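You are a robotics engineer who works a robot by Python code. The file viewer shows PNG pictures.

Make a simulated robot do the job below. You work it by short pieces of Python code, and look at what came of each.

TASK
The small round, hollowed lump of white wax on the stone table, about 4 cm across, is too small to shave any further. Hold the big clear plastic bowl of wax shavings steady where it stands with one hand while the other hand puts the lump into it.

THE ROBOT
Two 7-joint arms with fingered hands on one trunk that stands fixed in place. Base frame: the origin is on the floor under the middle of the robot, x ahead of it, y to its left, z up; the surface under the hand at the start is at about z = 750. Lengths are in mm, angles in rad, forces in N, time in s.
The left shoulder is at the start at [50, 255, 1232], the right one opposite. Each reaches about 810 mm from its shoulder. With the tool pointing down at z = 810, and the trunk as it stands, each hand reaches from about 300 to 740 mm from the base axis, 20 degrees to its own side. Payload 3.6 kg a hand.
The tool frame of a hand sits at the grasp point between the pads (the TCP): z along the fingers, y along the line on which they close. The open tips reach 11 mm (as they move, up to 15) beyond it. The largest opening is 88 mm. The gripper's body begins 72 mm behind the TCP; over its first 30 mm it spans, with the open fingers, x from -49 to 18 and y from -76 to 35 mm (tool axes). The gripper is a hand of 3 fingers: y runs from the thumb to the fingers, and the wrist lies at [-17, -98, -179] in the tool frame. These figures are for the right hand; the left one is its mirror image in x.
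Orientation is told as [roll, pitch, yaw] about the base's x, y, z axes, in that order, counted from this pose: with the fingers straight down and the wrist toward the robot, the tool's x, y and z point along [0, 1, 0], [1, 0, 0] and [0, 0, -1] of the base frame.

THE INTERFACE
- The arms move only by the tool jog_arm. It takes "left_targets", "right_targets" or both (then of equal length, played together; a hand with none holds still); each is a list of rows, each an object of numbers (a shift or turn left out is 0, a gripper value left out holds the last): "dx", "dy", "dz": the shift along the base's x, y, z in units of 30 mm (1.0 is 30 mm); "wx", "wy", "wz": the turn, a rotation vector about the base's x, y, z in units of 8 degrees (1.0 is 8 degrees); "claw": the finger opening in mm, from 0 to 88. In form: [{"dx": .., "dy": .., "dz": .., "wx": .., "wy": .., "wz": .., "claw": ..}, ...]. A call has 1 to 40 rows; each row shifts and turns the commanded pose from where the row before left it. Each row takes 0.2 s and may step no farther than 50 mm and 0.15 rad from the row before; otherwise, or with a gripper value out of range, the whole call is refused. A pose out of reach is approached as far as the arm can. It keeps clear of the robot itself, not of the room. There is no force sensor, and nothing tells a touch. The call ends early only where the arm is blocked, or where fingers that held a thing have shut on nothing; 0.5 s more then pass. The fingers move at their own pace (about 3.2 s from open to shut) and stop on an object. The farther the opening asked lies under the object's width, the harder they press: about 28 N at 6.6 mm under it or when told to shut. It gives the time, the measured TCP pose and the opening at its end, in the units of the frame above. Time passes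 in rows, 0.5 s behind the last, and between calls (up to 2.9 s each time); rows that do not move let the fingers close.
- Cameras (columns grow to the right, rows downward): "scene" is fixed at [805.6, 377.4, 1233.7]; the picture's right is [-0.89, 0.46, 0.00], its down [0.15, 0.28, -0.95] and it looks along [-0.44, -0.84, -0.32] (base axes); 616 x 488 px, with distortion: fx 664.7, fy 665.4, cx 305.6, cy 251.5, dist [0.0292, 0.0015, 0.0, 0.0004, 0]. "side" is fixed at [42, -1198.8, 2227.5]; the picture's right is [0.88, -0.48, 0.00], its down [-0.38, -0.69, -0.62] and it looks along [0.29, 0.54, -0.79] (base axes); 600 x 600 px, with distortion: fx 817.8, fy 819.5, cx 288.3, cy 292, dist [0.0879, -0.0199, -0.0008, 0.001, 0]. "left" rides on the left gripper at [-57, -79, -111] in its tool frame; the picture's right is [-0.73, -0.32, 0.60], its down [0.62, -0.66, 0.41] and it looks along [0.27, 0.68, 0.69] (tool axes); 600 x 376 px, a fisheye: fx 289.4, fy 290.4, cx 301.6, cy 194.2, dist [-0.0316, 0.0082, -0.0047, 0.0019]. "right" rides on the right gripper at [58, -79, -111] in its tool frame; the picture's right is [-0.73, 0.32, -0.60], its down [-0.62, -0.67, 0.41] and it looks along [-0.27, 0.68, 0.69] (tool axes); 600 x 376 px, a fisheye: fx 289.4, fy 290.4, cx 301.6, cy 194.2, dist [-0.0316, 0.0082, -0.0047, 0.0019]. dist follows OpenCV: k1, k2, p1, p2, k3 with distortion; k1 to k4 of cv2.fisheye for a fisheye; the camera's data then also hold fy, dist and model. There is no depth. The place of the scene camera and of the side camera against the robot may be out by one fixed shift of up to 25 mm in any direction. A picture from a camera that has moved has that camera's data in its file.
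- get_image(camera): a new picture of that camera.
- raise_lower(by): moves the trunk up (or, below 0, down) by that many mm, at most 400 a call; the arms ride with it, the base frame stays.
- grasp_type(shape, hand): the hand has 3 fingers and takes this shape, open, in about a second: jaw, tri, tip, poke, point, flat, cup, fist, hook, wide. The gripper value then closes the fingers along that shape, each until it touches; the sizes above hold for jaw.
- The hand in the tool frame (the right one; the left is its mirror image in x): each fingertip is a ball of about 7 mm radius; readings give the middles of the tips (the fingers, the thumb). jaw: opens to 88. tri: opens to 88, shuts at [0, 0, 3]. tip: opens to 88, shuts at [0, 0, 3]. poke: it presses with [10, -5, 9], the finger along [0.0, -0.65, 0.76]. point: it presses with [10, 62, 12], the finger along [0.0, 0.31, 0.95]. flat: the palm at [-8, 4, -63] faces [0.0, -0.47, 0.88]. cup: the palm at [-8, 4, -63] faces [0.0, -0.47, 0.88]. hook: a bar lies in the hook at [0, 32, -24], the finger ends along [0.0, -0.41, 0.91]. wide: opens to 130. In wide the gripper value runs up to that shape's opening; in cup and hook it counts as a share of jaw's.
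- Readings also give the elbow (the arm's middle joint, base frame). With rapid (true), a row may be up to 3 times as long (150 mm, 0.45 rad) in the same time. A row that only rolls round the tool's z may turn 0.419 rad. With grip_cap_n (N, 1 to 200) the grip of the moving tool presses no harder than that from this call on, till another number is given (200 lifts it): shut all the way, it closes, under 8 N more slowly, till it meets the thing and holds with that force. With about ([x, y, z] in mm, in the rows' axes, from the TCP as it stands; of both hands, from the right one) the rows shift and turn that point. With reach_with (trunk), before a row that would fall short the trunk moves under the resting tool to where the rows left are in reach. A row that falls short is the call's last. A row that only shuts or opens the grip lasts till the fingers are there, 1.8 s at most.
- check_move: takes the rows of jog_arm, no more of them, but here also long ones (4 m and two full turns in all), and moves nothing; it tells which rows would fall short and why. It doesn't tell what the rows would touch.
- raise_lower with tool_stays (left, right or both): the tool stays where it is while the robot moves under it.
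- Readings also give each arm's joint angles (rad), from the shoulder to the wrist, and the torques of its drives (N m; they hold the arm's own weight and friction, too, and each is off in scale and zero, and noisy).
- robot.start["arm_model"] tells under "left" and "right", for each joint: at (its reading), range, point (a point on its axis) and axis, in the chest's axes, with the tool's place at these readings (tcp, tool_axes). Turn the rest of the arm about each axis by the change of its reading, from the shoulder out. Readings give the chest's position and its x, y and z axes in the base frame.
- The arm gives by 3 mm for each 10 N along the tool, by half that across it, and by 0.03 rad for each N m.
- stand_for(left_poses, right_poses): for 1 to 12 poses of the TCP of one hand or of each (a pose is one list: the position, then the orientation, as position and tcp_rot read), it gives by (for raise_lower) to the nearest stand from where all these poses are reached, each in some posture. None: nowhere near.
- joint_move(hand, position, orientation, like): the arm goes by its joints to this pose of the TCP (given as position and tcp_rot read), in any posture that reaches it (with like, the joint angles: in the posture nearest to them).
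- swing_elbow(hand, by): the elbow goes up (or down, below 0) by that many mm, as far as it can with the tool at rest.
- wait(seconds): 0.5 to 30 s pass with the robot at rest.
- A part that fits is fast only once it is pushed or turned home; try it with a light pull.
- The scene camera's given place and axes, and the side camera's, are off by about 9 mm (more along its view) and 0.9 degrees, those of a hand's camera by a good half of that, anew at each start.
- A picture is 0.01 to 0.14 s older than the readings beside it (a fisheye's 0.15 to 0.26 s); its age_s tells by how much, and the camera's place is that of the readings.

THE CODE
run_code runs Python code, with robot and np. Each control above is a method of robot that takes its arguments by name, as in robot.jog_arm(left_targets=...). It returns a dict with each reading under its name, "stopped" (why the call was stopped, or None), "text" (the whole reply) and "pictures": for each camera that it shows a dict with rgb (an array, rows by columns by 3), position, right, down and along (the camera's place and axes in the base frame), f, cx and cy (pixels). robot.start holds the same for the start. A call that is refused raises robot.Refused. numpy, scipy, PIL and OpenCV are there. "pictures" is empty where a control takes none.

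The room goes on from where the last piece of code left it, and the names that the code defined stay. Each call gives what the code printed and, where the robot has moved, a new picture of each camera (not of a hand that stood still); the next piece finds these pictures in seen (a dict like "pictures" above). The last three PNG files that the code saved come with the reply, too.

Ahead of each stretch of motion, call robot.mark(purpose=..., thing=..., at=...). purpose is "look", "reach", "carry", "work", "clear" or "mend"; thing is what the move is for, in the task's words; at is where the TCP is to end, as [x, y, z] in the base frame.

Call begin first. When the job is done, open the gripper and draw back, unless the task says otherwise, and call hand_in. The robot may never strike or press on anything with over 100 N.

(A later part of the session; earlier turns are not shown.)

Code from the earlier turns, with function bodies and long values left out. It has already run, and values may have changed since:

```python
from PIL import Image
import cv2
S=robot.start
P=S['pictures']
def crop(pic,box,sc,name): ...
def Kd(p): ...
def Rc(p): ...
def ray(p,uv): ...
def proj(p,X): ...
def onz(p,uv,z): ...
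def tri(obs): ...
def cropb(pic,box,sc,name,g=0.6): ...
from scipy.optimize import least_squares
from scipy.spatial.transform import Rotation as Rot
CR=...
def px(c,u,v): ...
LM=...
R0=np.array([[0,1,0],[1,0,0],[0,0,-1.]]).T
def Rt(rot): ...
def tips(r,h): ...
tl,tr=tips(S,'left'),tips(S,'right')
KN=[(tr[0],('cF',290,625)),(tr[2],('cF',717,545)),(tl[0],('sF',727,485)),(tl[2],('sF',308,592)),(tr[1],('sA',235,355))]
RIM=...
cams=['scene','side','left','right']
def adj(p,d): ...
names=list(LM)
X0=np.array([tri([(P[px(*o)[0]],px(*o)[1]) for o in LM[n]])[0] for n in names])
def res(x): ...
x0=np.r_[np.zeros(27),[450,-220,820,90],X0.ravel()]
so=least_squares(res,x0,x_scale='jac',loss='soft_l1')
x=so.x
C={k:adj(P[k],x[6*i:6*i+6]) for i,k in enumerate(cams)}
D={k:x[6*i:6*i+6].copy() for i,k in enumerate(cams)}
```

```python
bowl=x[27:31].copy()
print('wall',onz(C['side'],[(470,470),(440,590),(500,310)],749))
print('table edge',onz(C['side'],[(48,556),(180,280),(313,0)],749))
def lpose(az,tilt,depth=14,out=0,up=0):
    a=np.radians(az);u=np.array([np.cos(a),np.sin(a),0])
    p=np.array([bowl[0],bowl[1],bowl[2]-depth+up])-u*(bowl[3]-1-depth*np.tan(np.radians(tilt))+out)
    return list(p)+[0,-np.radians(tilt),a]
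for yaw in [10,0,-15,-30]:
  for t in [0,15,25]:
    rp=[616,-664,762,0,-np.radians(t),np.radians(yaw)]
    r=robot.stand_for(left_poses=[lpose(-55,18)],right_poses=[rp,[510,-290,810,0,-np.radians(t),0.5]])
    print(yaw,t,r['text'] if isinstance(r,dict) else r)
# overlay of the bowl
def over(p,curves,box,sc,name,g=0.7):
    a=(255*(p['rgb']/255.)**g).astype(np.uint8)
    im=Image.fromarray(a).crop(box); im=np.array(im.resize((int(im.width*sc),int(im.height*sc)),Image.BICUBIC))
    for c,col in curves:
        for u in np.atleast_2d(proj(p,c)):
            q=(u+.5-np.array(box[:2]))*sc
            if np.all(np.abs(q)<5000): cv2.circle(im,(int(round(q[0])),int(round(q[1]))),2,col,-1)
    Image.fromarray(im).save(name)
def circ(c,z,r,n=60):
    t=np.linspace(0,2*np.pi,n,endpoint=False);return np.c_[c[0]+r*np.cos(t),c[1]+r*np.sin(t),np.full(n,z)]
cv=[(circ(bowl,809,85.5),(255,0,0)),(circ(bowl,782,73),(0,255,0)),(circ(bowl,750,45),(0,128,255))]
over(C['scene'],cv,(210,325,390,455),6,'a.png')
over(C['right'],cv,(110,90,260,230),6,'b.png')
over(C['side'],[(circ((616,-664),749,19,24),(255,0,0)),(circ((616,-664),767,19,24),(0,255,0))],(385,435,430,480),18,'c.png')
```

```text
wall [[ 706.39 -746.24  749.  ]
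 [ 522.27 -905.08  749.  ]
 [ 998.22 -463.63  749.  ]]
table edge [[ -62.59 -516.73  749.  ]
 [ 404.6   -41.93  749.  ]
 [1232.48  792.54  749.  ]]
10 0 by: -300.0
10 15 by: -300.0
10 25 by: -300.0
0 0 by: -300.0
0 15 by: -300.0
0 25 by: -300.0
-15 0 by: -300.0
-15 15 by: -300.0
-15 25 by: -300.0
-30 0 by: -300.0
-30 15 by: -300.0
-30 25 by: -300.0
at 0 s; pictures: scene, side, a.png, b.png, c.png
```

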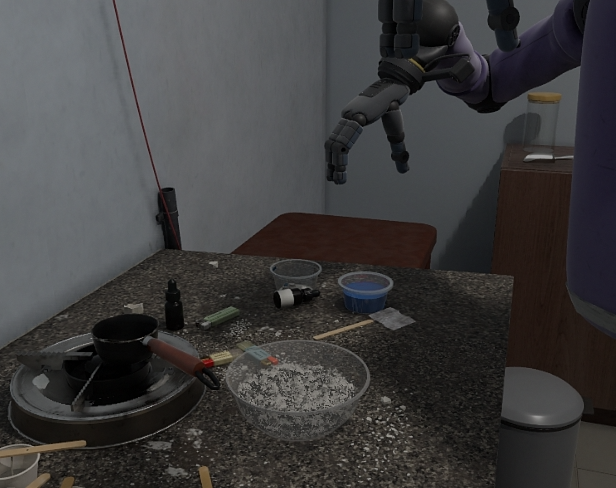

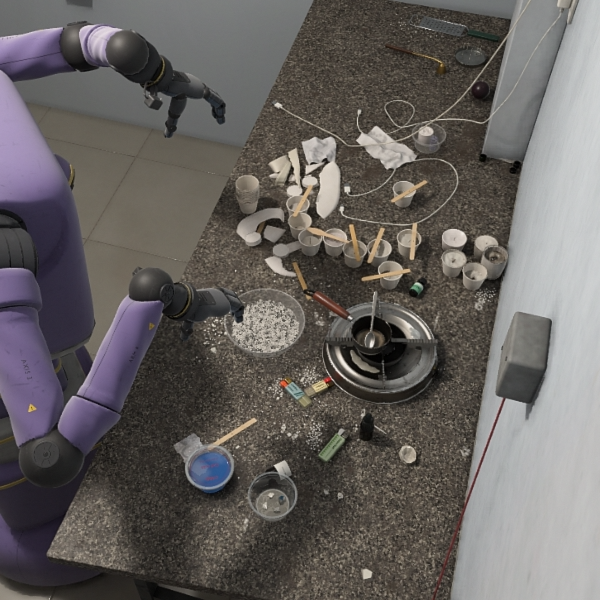

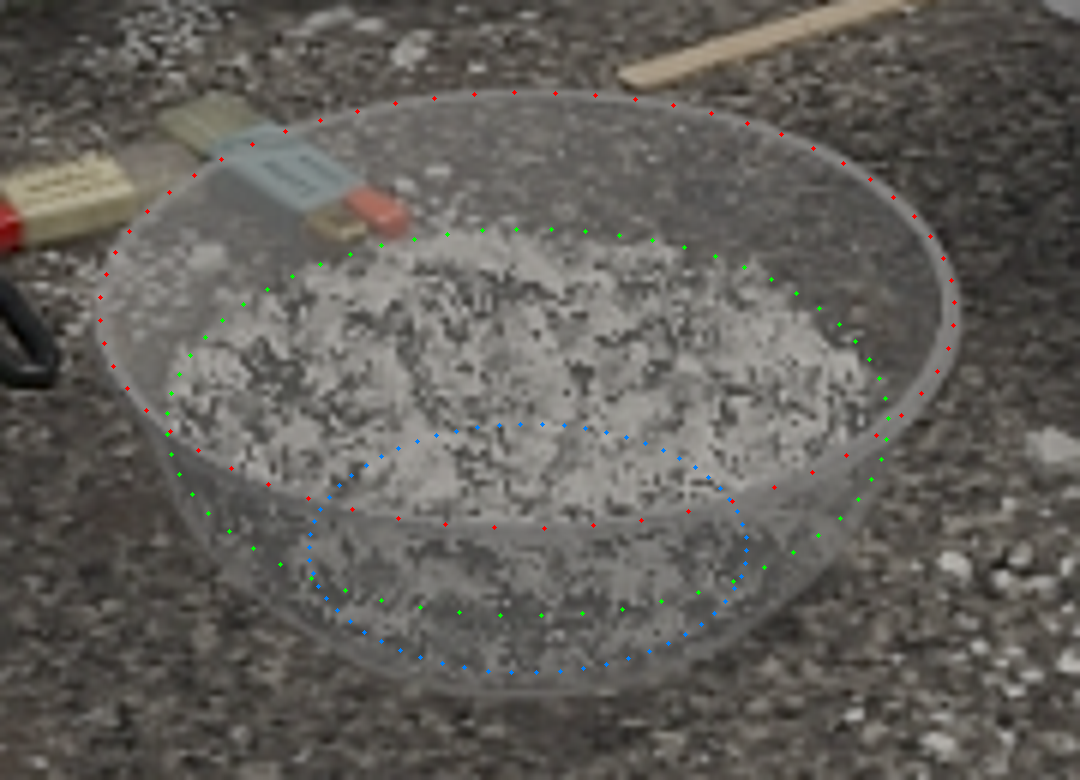

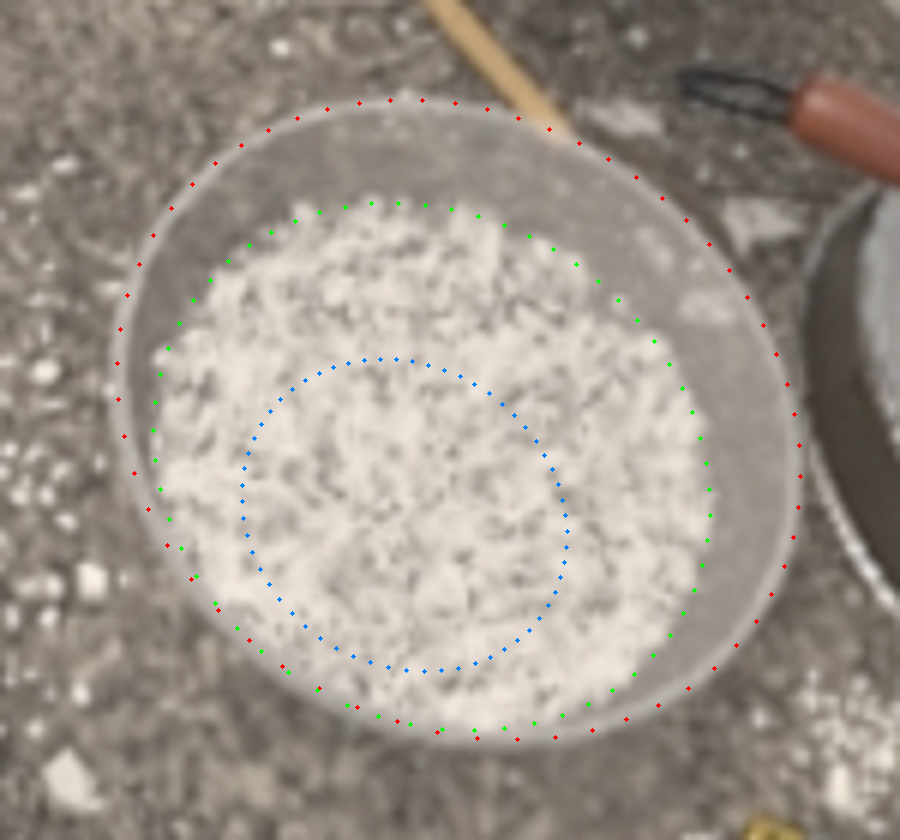

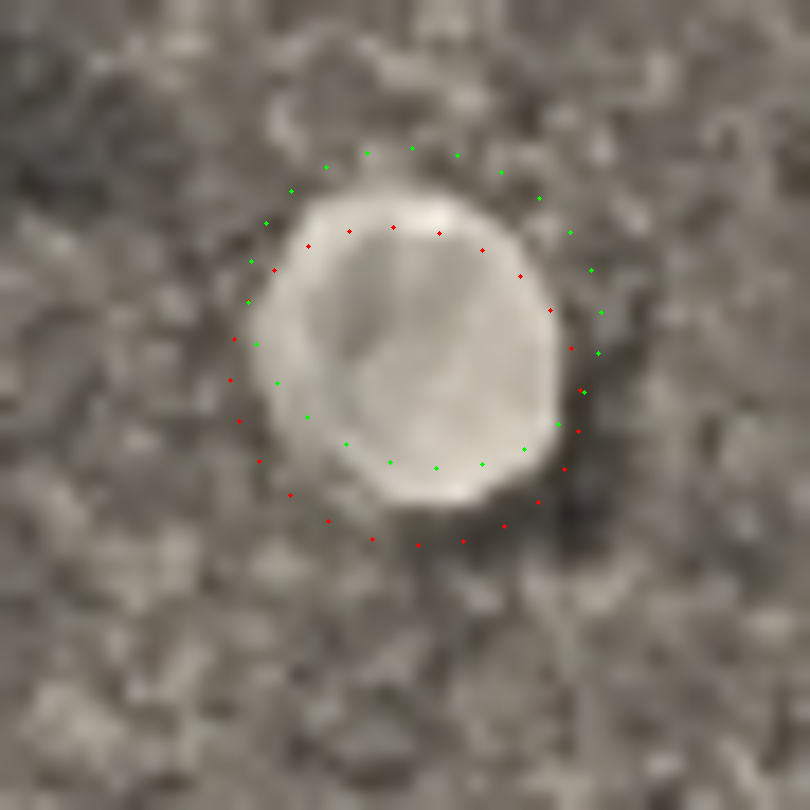

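```python
for az in [-30,-45,-60,-75,-90]:
    print('L',az,robot.stand_for(left_poses=[lpose(az,18)])['text'])
for yaw in [10,0,-15,-30,-45]:
  for t in [0,15,25]:
    rp=[616,-664,762,0,-np.radians(t),np.radians(yaw)]
    print('R',yaw,t,robot.stand_for(right_poses=[rp])['text'])
def row(p0,p1,claw=None):
    d=(np.array(p1[:3])-np.array(p0[:3]))/30
    w=(Rot.from_euler('xyz',p1[3:6])*Rot.from_euler('xyz',p0[3:6]).inv()).as_rotvec()/np.radians(8)
    r=dict(dx=d[0],dy=d[1],dz=d[2],wx=w[0],wy=w[1],wz=w[2])
    r={k:float(v) for k,v in r.items()}
    if claw is not None:r['claw']=float(claw)
    return r
def cur(r,h): return list(r[h+'_position'])+list(r[h+'_tcp_rot'])
print(robot.check_move(left_targets=[row(cur(S,'left'),lpose(-60,18))])['text'])
print(robot.check_move(right_targets=[row(cur(S,'right'),[616,-664,762,0,0,-0.26])])['text'])
```

```text
L -30 by: -200.0
L -45 by: -200.0
L -60 by: -200.0
L -75 by: -200.0
L -90 by: -300.0
R 10 0 by: -300.0
R 10 15 by: -300.0
R 10 25 by: -300.0
R 0 0 by: -300.0
R 0 15 by: -300.0
R 0 25 by: -300.0
R -15 0 by: -300.0
R -15 15 by: -300.0
R -15 25 by: -300.0
R -30 0 by: -300.0
R -30 15 by: -300.0
R -30 25 by: -300.0
R -45 0 by: -300.0
R -45 15 by: -300.0
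R -45 25 by: -300.0
every row is in reach
left fingertips at the last pose, as now bent (base frame): [[478.0, -253.0, 809.0], [496.0, -243.0, 809.0], [438.0, -163.0, 780.0]]
right hand would fall short: row 1 (row 1: the arm is stretched; short by 79.0 mm and 0.052 rad; the last pose is in reach with the trunk moved by -250.0 mm; with reach_with the robot looks for a place from which the rows are in reach)
right fingertips at the last pose, as now bent (base frame): [[666.0, -666.0, 760.0], [660.0, -685.0, 760.0], [564.0, -649.0, 762.0]]
at 0 s; pictures: scene, side
```

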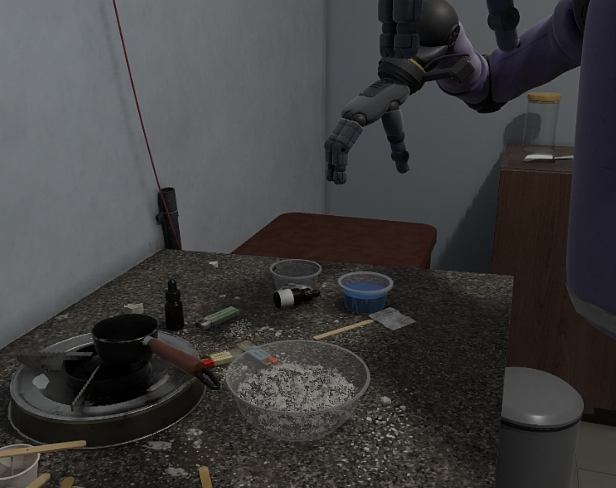

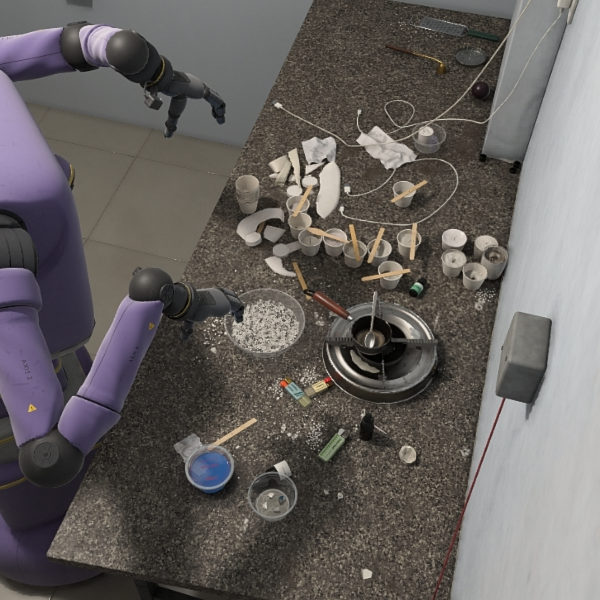

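```python
import time,re
t0=time.time()
for yaw in [0,-15,-25,-35,-50]:
  for t in [0,10,15,20,30]:
    rp=[616,-664,762,0,-np.radians(t),np.radians(yaw)]
    w=np.array(rp[:3])+Rt(rp[3:])@[-17,-98,-179]
    tx=robot.check_move(right_targets=[row(cur(S,'right'),rp)])['text']
    print(yaw,t,w.round(),round(np.hypot(w[0]-50,w[1]+255)),re.findall(r'short by [\d.]+|moved by [-\d.]+|every row',tx))
print(time.time()-t0)
```

```text
0 0 [ 518. -681.  941.] 633 ['short by 93.0', 'moved by -300.0']
0 10 [ 488. -681.  921.] 611 ['short by 83.0', 'moved by -250.0']
0 15 [ 475. -681.  910.] 602 ['short by 80.0', 'moved by -250.0']
0 20 [ 463. -681.  897.] 593 ['short by 77.0', 'moved by -250.0']
0 30 [ 442. -681.  868.] 579 ['short by 77.0', 'moved by -200.0']
-15 0 [ 517. -655.  941.] 615 ['short by 78.0', 'moved by -250.0']
-15 10 [ 488. -647.  921.] 588 ['short by 65.0', 'moved by -200.0']
-15 15 [ 475. -644.  910.] 576 ['short by 59.0', 'moved by -200.0']
-15 20 [ 464. -641.  897.] 565 ['short by 56.0', 'moved by -150.0']
-15 30 [ 443. -635.  868.] 547 ['short by 55.0', 'moved by -150.0']
-25 0 [ 520. -638.  941.] 606 ['short by 71.0', 'moved by -200.0']
-25 10 [ 493. -625.  921.] 578 ['short by 55.0', 'moved by -200.0']
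-25 15 [ 481. -620.  910.] 565 ['short by 50.0', 'moved by -150.0']
-25 20 [ 470. -615.  897.] 553 ['short by 45.0', 'moved by -150.0']
-25 30 [ 451. -606.  868.] 533 ['short by 42.0', 'moved by -150.0']
-35 0 [ 526. -622.  941.] 601 ['short by 66.0', 'moved by -200.0']
-35 10 [ 502. -605.  921.] 571 ['short by 50.0', 'moved by -150.0']
-35 15 [ 491. -597.  910.] 558 ['short by 42.0', 'moved by -150.0']
-35 20 [ 481. -590.  897.] 546 ['short by 37.0', 'moved by -150.0']
-35 30 [ 463. -578.  868.] 525 ['short by 34.0', 'moved by -150.0']
-50 0 [ 540. -600.  941.] 599 ['short by 64.0', 'moved by -200.0']
-50 10 [ 521. -577.  921.] 571 ['short by 46.0', 'moved by -150.0']
-50 15 [ 512. -567.  910.] 558 ['short by 40.0', 'moved by -150.0']
-50 20 [ 504. -557.  897.] 546 ['short by 36.0', 'moved by -150.0']
-50 30 [ 491. -541.  868.] 526 ['short by 33.0', 'moved by -150.0']
10.622931003570557
at 0 s; pictures: scene, side
```

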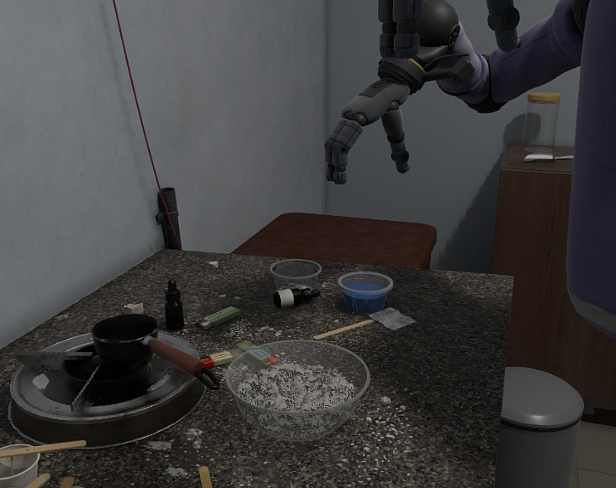

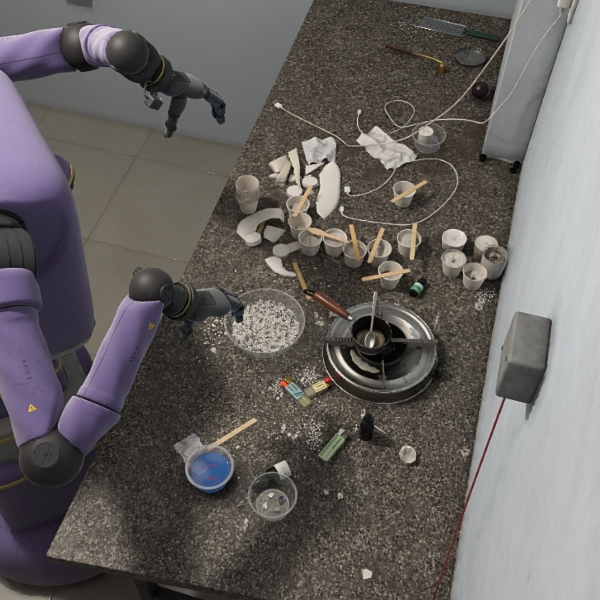

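```python
def boxpts(x0,x1,y0,y1,z):
    t=np.linspace(0,1,25)[:,None];c=np.array([[x0,y0,z],[x1,y0,z],[x1,y1,z],[x0,y1,z]])
    return np.vstack([c[i]*(1-t)+c[(i+1)%4]*t for i in range(4)])
print(tri([(C['scene'],np.array([575,298.])),(C['side'],np.array([75,350.]))]))
cv=[(boxpts(-100,150,-150,150,850),(255,0,0)),(boxpts(-100,150,-150,150,1230),(0,255,0))]
over(C['side'],cv,(0,0,300,600),2,'a.png')
over(C['scene'],cv,(400,0,616,488),2,'b.png')
```

```text
(array([ 125. , -202.9,  864.2]), [array([ 3.7, -1. ]), array([2.3, 0.9])])
at 0 s; pictures: a.png, b.png
```

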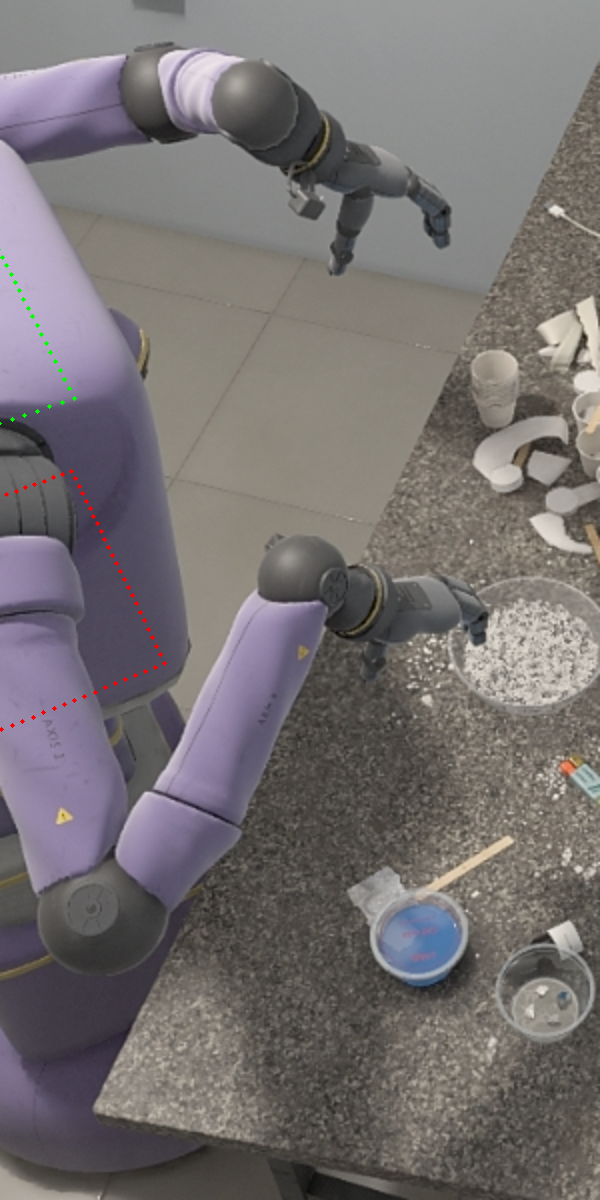

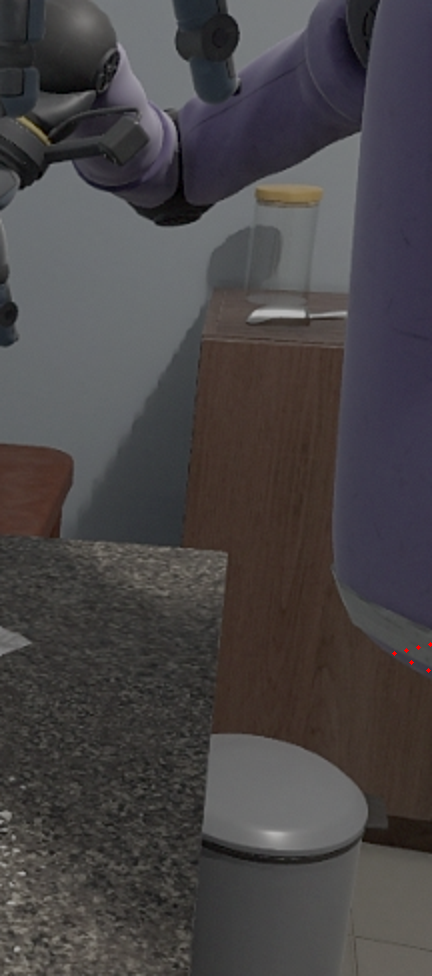

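```python
def need(dist,z):
    a=np.radians(-30);w=np.array([50+dist*np.cos(a),-255+dist*np.sin(a),z]);rot=[0,-0.3,a]
    p=w-Rt(rot)@[-17,-98,-179]
    tx=robot.check_move(right_targets=[row(cur(S,'right'),list(p)+rot)])['text']
    if 'every row' in tx:return 0
    m=re.findall(r'moved by ([-\d.]+)',tx)
    return float(m[0]) if m else -999
out={}
for by in [0,-200,-250]:
    pts=[]
    for z in [680,800,920]:
        lo,hi=150,760
        for i in range(8):
            m=(lo+hi)/2
            if need(m,z)>=by: lo=m
            else: hi=m
        pts.append((lo,z))
    pts=np.array(pts)
    s=least_squares(lambda c:np.hypot(pts[:,0]-c[0],pts[:,1]-c[1])-602,[0,1100])
    print(by,pts[:,0],s.x,s.fun)
```

```text
0 [250.08 426.41 519.34] [   2.88 1228.63] [-0.25  0.58 -0.35]
-200 [497.89 569.38 607.5 ] [  18.61 1043.97] [-0.18  0.38 -0.2 ]
-250 [552.7  607.5  633.71] [ 35.62 988.23] [-0.03  0.06 -0.03]
at 0 s; pictures: scene, side
```

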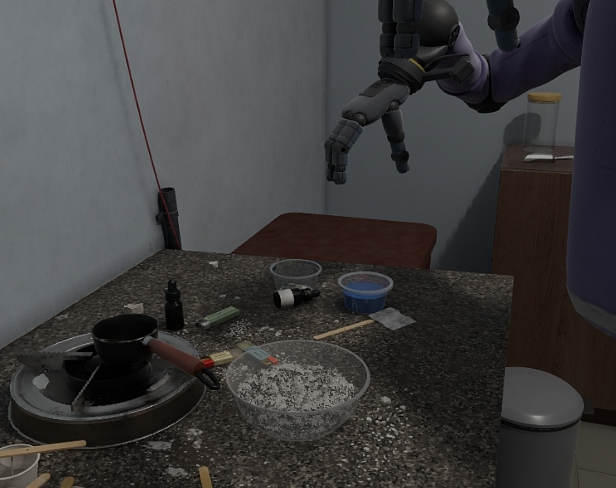

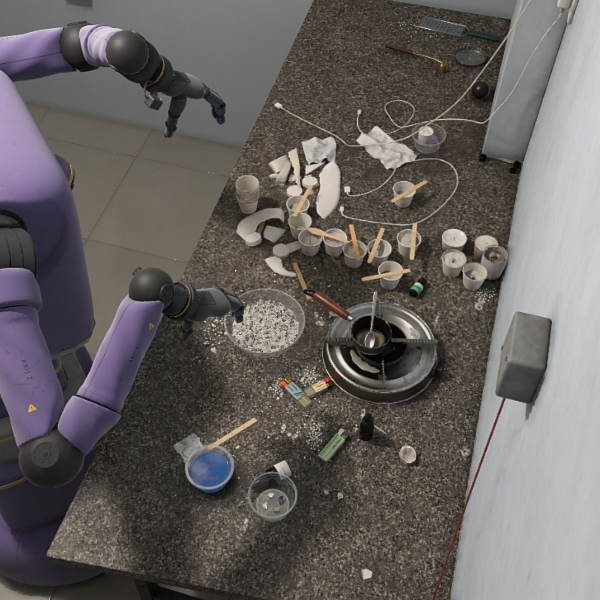

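```python
robot.mark(purpose='reach',thing='big clear plastic bowl of wax shavings',at=[473,-62,955])
r=robot.raise_lower(by=-240,tool_stays='right')
print(r['text'])
```

```text
time: 0.8
left_position: [473.2, -62.7, 1189.4]
left_tcp_rot: [0.002, 0.003, 0.002]
left_opening: 87.9
left_shape: jaw
left_fingertips: [[-9.2, 51.7, 3.7], [10.5, 51.0, 2.4], [0.0, -51.1, 1.3]]
left_joint angles: [1.609, -0.066, -1.059, 1.593, 0.808, -2.014, 1.293]
left_joint torques: [12.63, 0.76, 4.8, 0.65, -0.49, 0.27, 0.17]
left_elbow: [359.2, 208.2, 1228.2]
right_position: [345.6, -379.1, 1020.2]
right_tcp_rot: [0.002, 0.002, 0.002]
right_opening: 87.6
right_shape: jaw
right_fingertips: [[10.4, 50.5, 2.9], [-10.1, 51.1, 3.5], [0.3, -51.0, 0.8]]
right_joint angles: [-0.386, 1.1, 0.571, 2.515, 0.976, -1.417, 0.623]
right_joint torques: [2.39, 7.12, 4.37, 1.42, -0.3, 0.51, -0.03]
right_elbow: [15.9, -541.1, 1104.9]
right hand out of reach, approached as far as the arm can: row 1
trunk travel left (down, up): [-370.0, 388.0]
chest position: [34.5, -2.1, 1229.6]
chest axes: [[0.9967, 0.0001, -0.0818], [0.0, 1.0, 0.0014], [0.0818, -0.0014, 0.9967]]
at 1 s; pictures: scene, left, side
```

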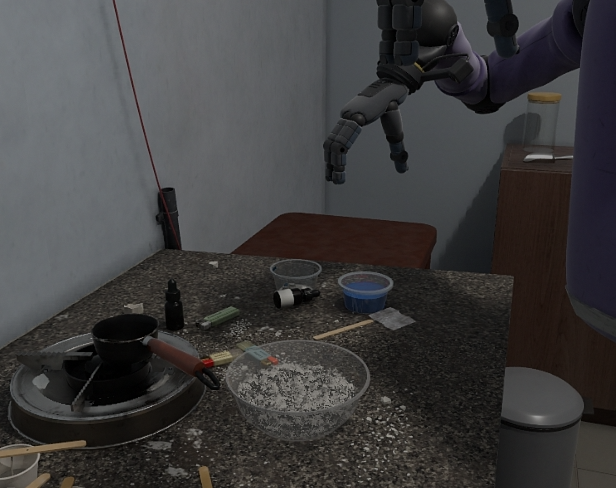

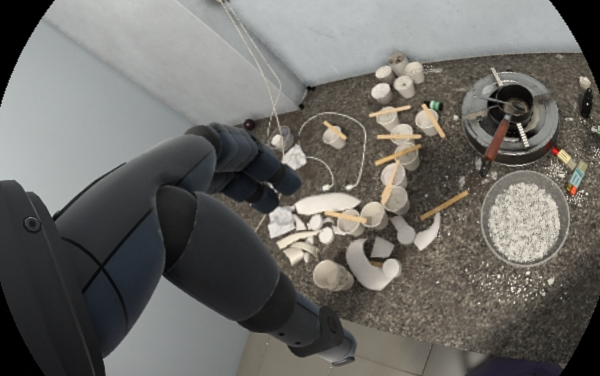

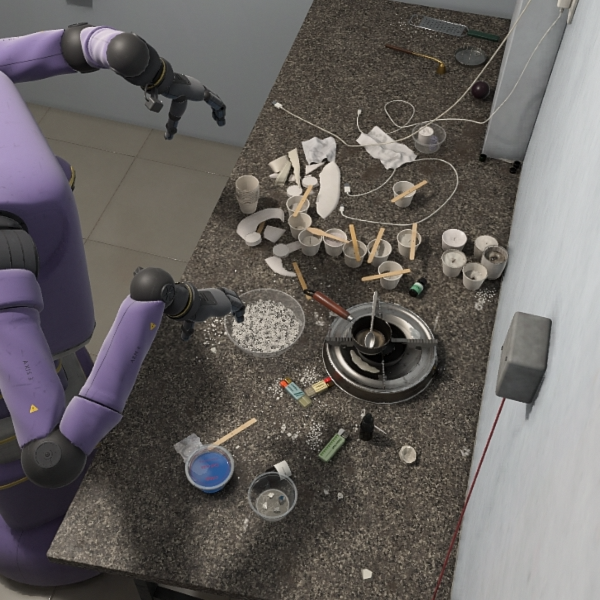

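```python
def interp(p0,p1,s):
    a=Rot.from_euler('xyz',p0[3:6]);b=Rot.from_euler('xyz',p1[3:6])
    R=Rot.from_rotvec((b*a.inv()).as_rotvec()*s)*a
    return list(np.array(p0[:3])*(1-s)+np.array(p1[:3])*s)+list(R.as_euler('xyz'))
def ease(n):
    t=np.linspace(0,1,n+1);return 0.35*t+0.65*(1-np.cos(np.pi*t))/2
def line(p0,p1,n,c0=None,c1=None):
    s=ease(n);ps=[interp(p0,p1,k) for k in s]
    return [row(ps[i],ps[i+1],None if c1 is None else (c1 if c0 is None else c0+(c1-c0)*(i+1)/n)) for i in range(n)]
Lg=lpose(-55,18)
zt=Rt(Lg[3:])[:,2]
Lh=list(np.array(Lg[:3])-zt*68)+Lg[3:]
L1=list(Lh);L1[2]+=235
R1=[612,-664,850+235,0,np.radians(-2),np.radians(-20)]
print(np.array(Lg),np.array(L1))
lr=line(cur(r,'left'),L1,12,None,40);rr=line(cur(r,'right'),R1,12,None,66)
print(robot.check_move(left_targets=lr,right_targets=rr)['text'])
```

```text
[ 457.58 -209.8   794.86    0.     -0.31   -0.96] [ 445.53 -192.58 1094.53    0.     -0.31   -0.96]
every row is in reach
left fingertips at the last pose, as now bent (base frame): [[464.0, -237.0, 1109.0], [481.0, -226.0, 1109.0], [417.0, -151.0, 1079.0]]
right fingertips at the last pose, as now bent (base frame): [[662.0, -671.0, 1085.0], [655.0, -690.0, 1085.0], [563.0, -646.0, 1084.0]]
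at 1 s; pictures: scene, side
```

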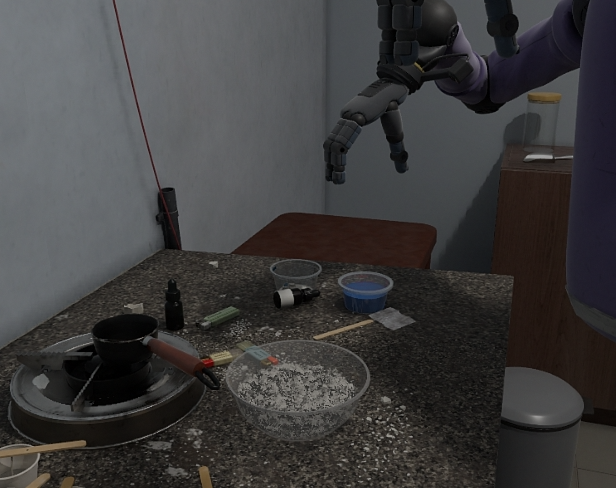

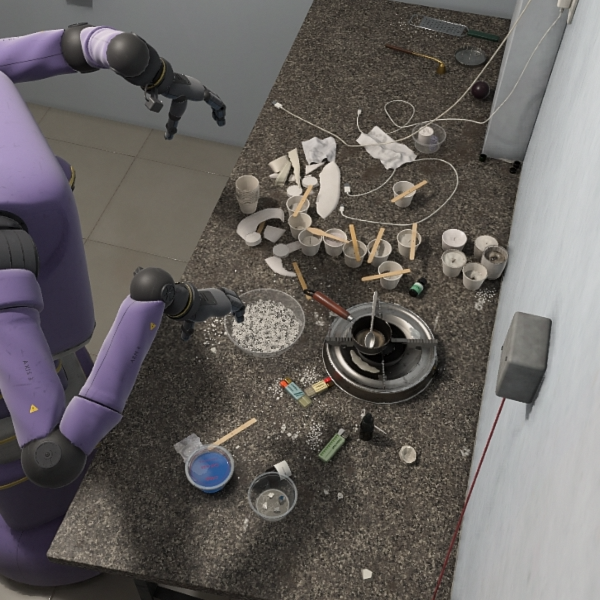

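```python
w0=np.array([706.4,-746.2,749]);wd=np.array([998.2-522.3,-463.6+905.1,0]);wd/=np.linalg.norm(wd);wn=np.array([-wd[1],wd[0],0])
print(wn,'lump off wall',(np.array([616,-664,749])-w0)@wn)
def onwall(p,uv,off):
    v=ray(p,uv);t=((w0+wn*off-p['position'])@wn)/(v@wn);return p['position']+v*t
for uv,off in [((551,319),0),((533,403),0),((517,312),55),((497,392),55),((503,400),35),((470,500),25),((436,598),15)]:
    q=onwall(C['side'],uv,off);print(uv,q,proj(C['scene'],q))
for uv in [(115,0),(140,120),(160,200)]:
    print(uv,[onwall(C['scene'],uv,o) for o in (10,40)])
print('fingers off wall',(np.array([[662,-671,0],[655,-690,0]])-w0)@wn)
```

```text
[-0.68  0.73  0.  ] lump off wall 121.74365239770454
(551, 319) [ 577.48 -865.81 1465.71] [  88.4  -159.92]
(533, 403) [ 505.32 -932.74 1439.05] [ 127.27 -127.76]
(517, 312) [ 421.35 -935.62 1659.59] [ 165.71 -278.3 ]
(497, 392) [ 375.73 -977.94 1627.68] [ 186.34 -241.18]
(503, 400) [ 456.41 -930.37 1480.58] [ 154.19 -153.14]
(470, 500) [ 477.96 -924.02 1203.  ] [155.27  20.57]
(436, 598) [ 496.38 -920.58  786.75] [161.83 237.72]
(115, 0) [array([ 558.66, -869.62, 1236.07]), array([ 569.16, -818.96, 1235.19])]
(140, 120) [array([ 526.3 , -899.65, 1028.78]), array([ 538.12, -847.76, 1036.43])]
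(160, 200) [array([ 491.82, -931.63,  862.91]), array([ 505.06, -878.42,  877.39])]
fingers off wall [85.33 76.16]
at 1 s; pictures: none, as the robot has not moved
```

```python
robot.mark(purpose='reach',thing='big clear plastic bowl (left hand) and small lump of white wax (right hand)',at=[float(v) for v in Lg[:3]])
r=robot.jog_arm(left_targets=lr,right_targets=rr)
print(r['text'])
```

```text
time: 4.8
left_position: [445.5, -188.3, 1094.5]
left_tcp_rot: [0.001, -0.315, -0.962]
left_opening: 39.5
left_shape: jaw
left_fingertips: [[-9.6, 26.8, 3.1], [10.1, 26.8, 3.4], [-0.3, -28.0, 1.7]]
left_joint angles: [1.491, 0.005, -1.368, 1.681, 0.784, -1.047, 0.791]
left_joint torques: [13.32, -0.28, 5.83, 1.03, -0.34, 0.44, 0.13]
left_elbow: [362.0, 226.1, 1179.3]
right_position: [612.2, -663.3, 1085.3]
right_tcp_rot: [-0.004, -0.032, -0.347]
right_opening: 67.2
right_shape: jaw
right_fingertips: [[10.1, 39.5, 4.2], [-10.1, 40.0, 4.4], [-0.2, -41.0, 3.1]]
right_joint angles: [-1.138, 2.354, 0.314, 0.435, 2.796, -0.791, -0.339]
right_joint torques: [13.93, 3.55, 1.72, -4.62, 0.18, 0.48, 0.0]
right_elbow: [272.6, -469.6, 1275.5]
left joints allow a turn about the tool's z of: [1.745, -1.396]
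right joints allow a turn about the tool's z of: [0.873, 0.0]
trunk travel left (down, up): [-370.0, 388.0]
chest position: [35.9, -0.5, 1225.7]
chest axes: [[0.9964, 0.0001, -0.0852], [0.0, 1.0, 0.0017], [0.0852, -0.0017, 0.9964]]
at 5 s; pictures: scene, right, left, side
```

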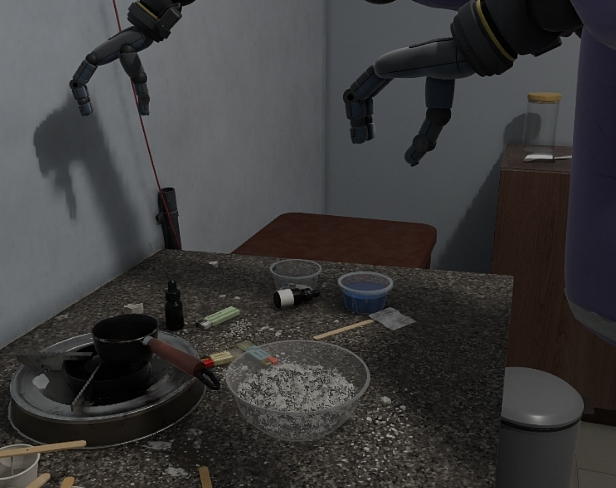

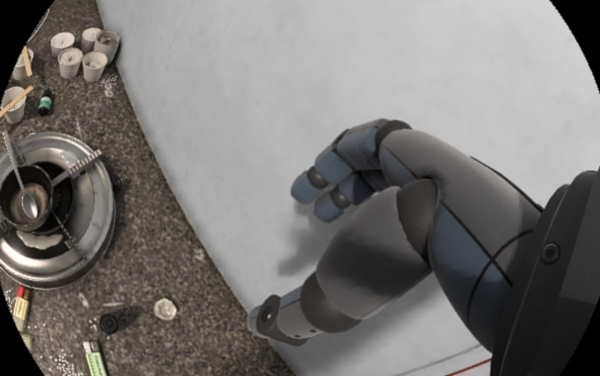

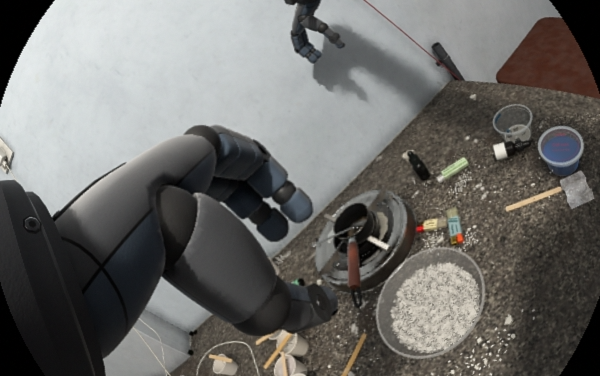

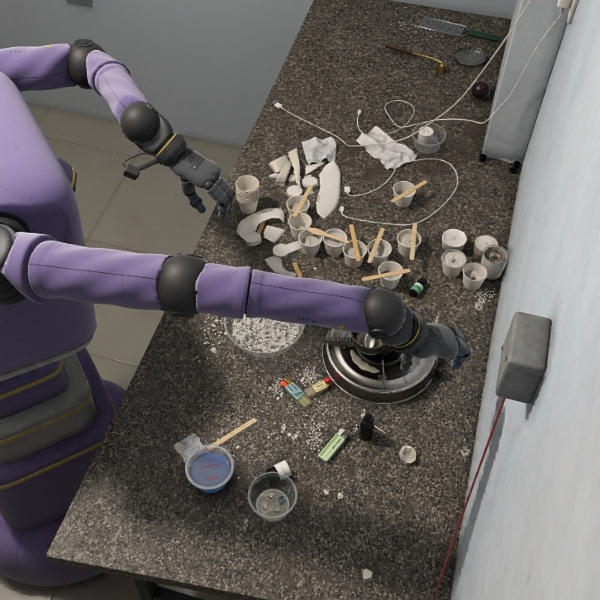

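```python
Dl={k:(Rc(P[k])@D[k][:3],Rc(P[k])@D[k][3:]) for k in ['left','right']}
def cal(k,p):
    if k in Dl:
        return adj(p,np.r_[Rc(p).T@Dl[k][0],Rc(p).T@Dl[k][1]])
    return adj(p,D[k])
P1=dict(seen);r1=r
C1={k:cal(k,v) for k,v in P1.items()}
cv=[(circ((616,-664),749,18,24),(255,0,0)),(circ((616,-664),767,18,24),(0,255,0)),(np.array([[568.8,-584,830.7]]),(255,0,0))]
over(C1['right'],cv,(90,280,190,345),11,'a.png',1)
over(C1['left'],[(circ(bowl,809,85.5),(255,0,0))],(360,230,510,376),7,'b.png',1)
over(C1['scene'],cv,(110,290,160,325),20,'c.png',.6)
```

```text
at 5 s; pictures: a.png, b.png, c.png
```

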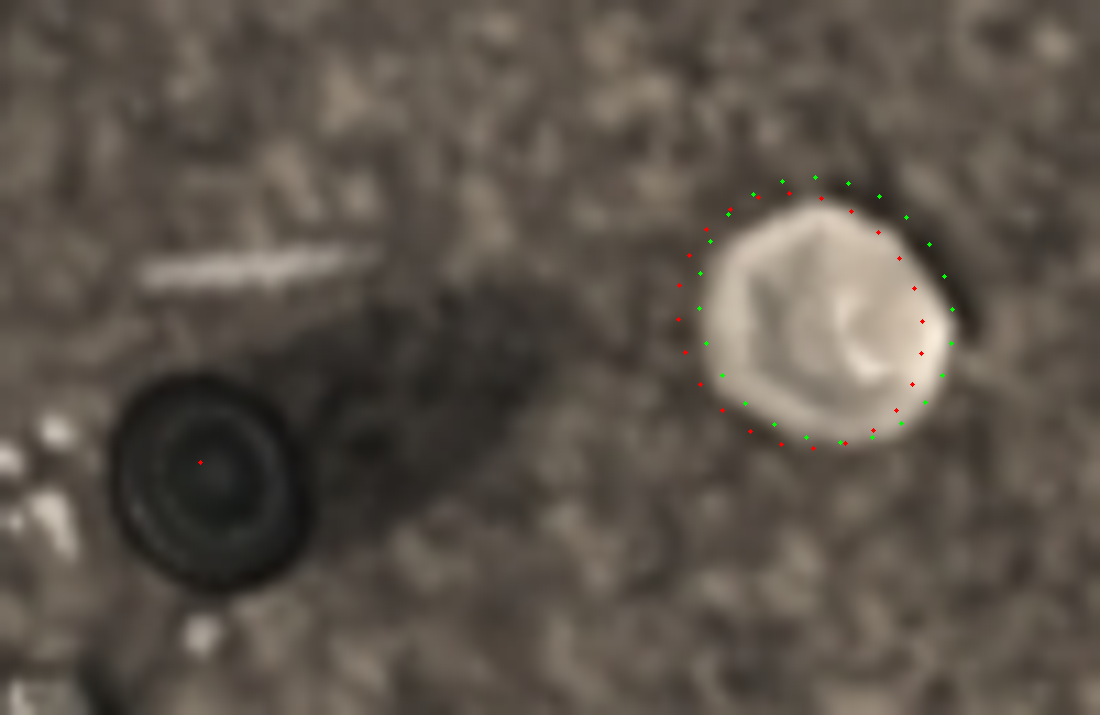

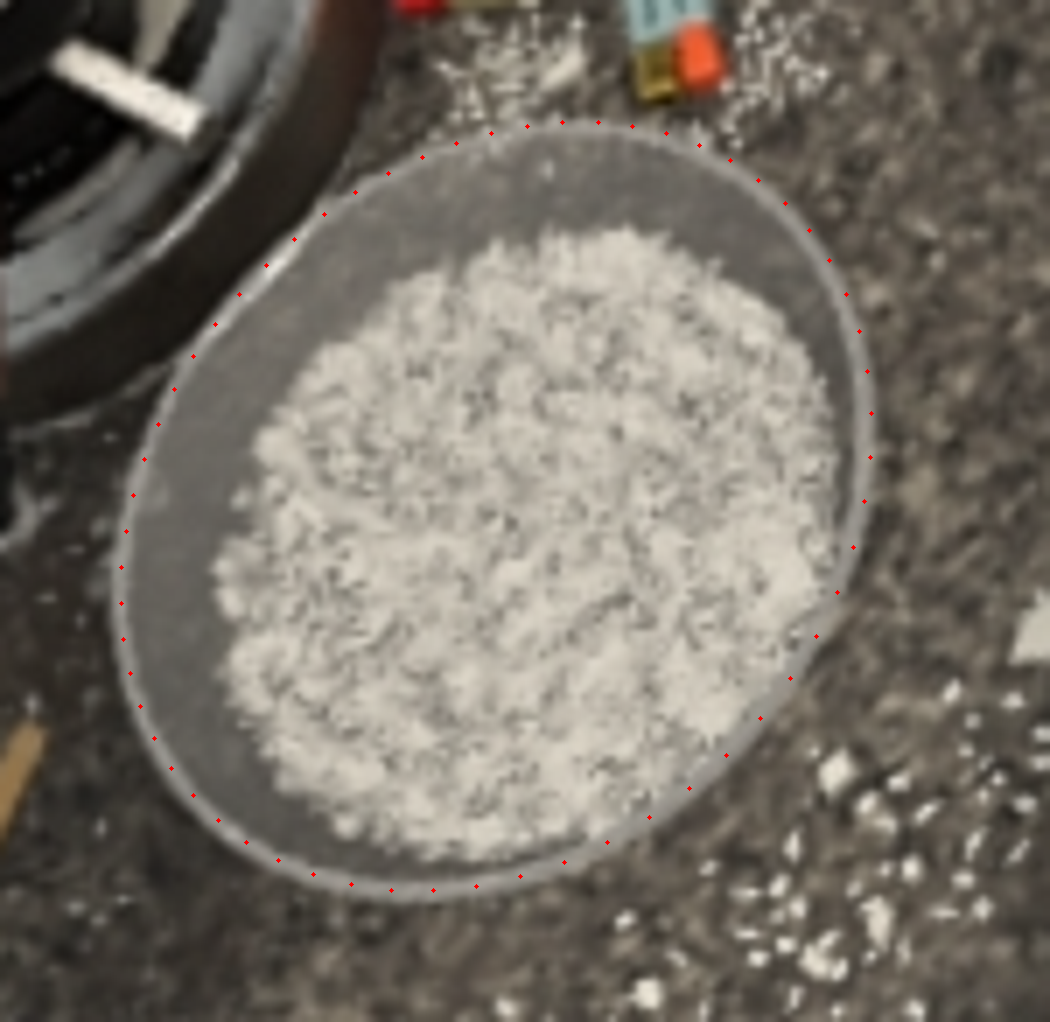

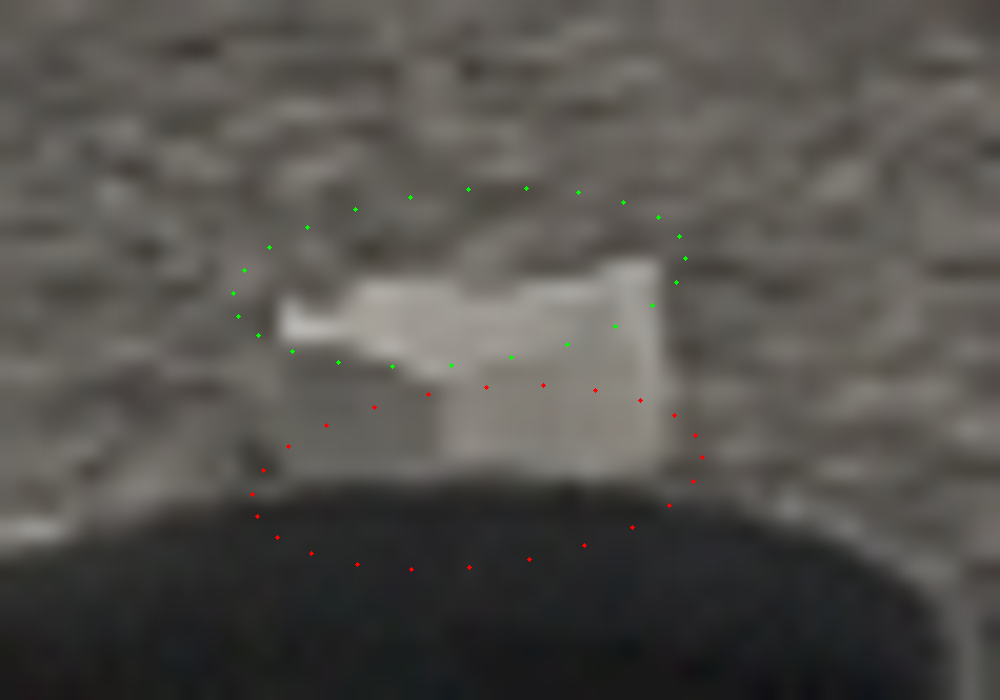

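```python
robot.mark(purpose='reach',thing='big clear plastic bowl (left hand) and small lump of white wax (right hand)',at=[float(v) for v in Lh[:3]])
r=robot.raise_lower(by=-235)
print(r['text'])
```

```text
time: 8.3
left_position: [444.2, -191.0, 861.5]
left_tcp_rot: [-0.005, -0.316, -0.959]
left_opening: 39.5
left_shape: jaw
left_fingertips: [[-9.6, 26.8, 3.1], [10.1, 26.8, 3.4], [-0.3, -28.0, 1.7]]
left_joint angles: [1.316, -0.162, -1.108, 1.929, 0.475, -1.484, 0.642]
left_joint torques: [9.76, -3.57, 4.02, 2.29, -0.32, 0.64, 0.08]
left_elbow: [399.4, 178.4, 838.4]
right_position: [612.7, -664.9, 850.3]
right_tcp_rot: [-0.002, -0.033, -0.347]
right_opening: 67.2
right_shape: jaw
right_fingertips: [[10.1, 39.5, 4.2], [-10.1, 40.0, 4.4], [-0.2, -41.0, 3.1]]
right_joint angles: [-0.417, 1.941, 0.436, 1.127, 1.883, -0.737, 0.117]
right_joint torques: [8.74, 9.85, 5.63, -2.45, 0.12, 0.61, -0.04]
right_elbow: [236.7, -537.7, 1065.7]
trunk travel left (down, up): [-135.0, 623.0]
chest position: [120.6, -2.2, 993.0]
chest axes: [[0.9531, 0.0005, -0.3028], [0.0, 1.0, 0.0019], [0.3028, -0.0018, 0.953]]
at 8 s; pictures: scene, right, left, side
```

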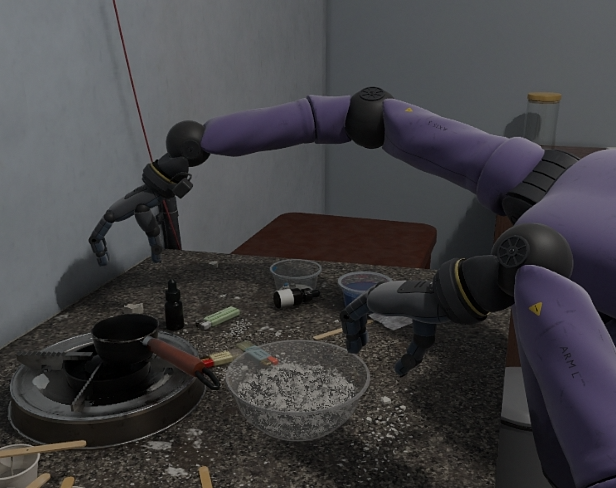

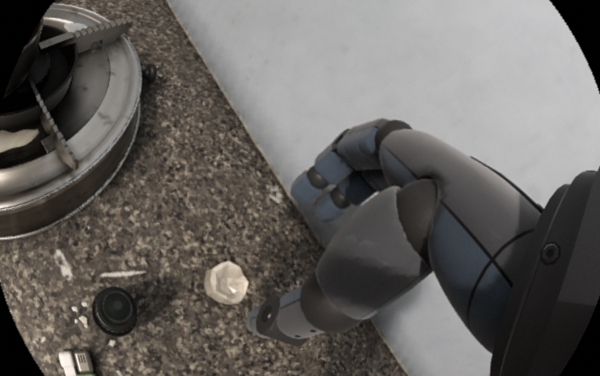

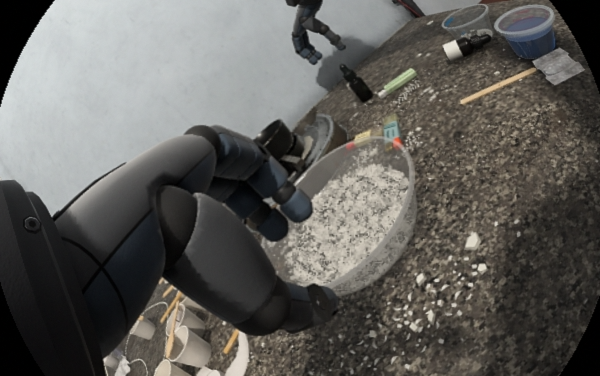

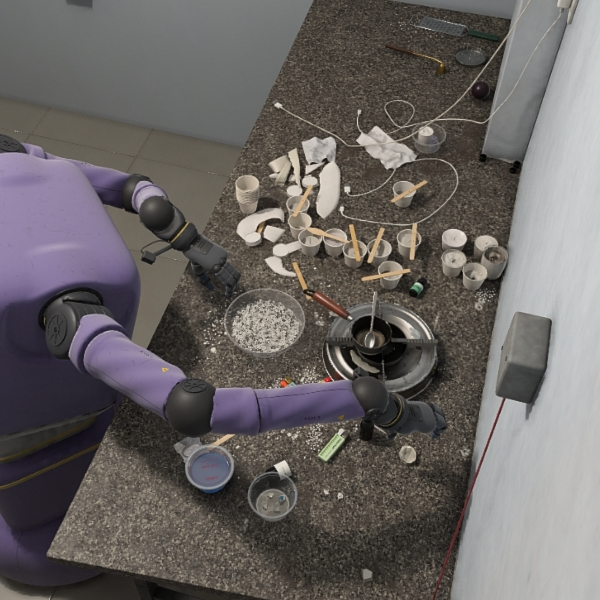

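```python
P2=dict(seen);r2=r
C2={k:cal(k,v) for k,v in P2.items()}
cv=[(circ((615,-665),749,17,24),(255,0,0)),(circ((615,-665),765,17,24),(0,255,0)),(np.array([[568.8,-584,830.7]]),(255,0,0))]
over(C2['right'],cv,(190,248,265,318),14,'a.png',1)
over(C2['left'],[(circ(bowl,809,85.5),(255,0,0)),(tips(r,'left'),(0,255,0))],(230,120,440,330),5,'b.png',.8)
over(C2['side'],[],(40,280,220,500),5,'c.png',.6)
```

```text
at 8 s; pictures: a.png, b.png, c.png
```

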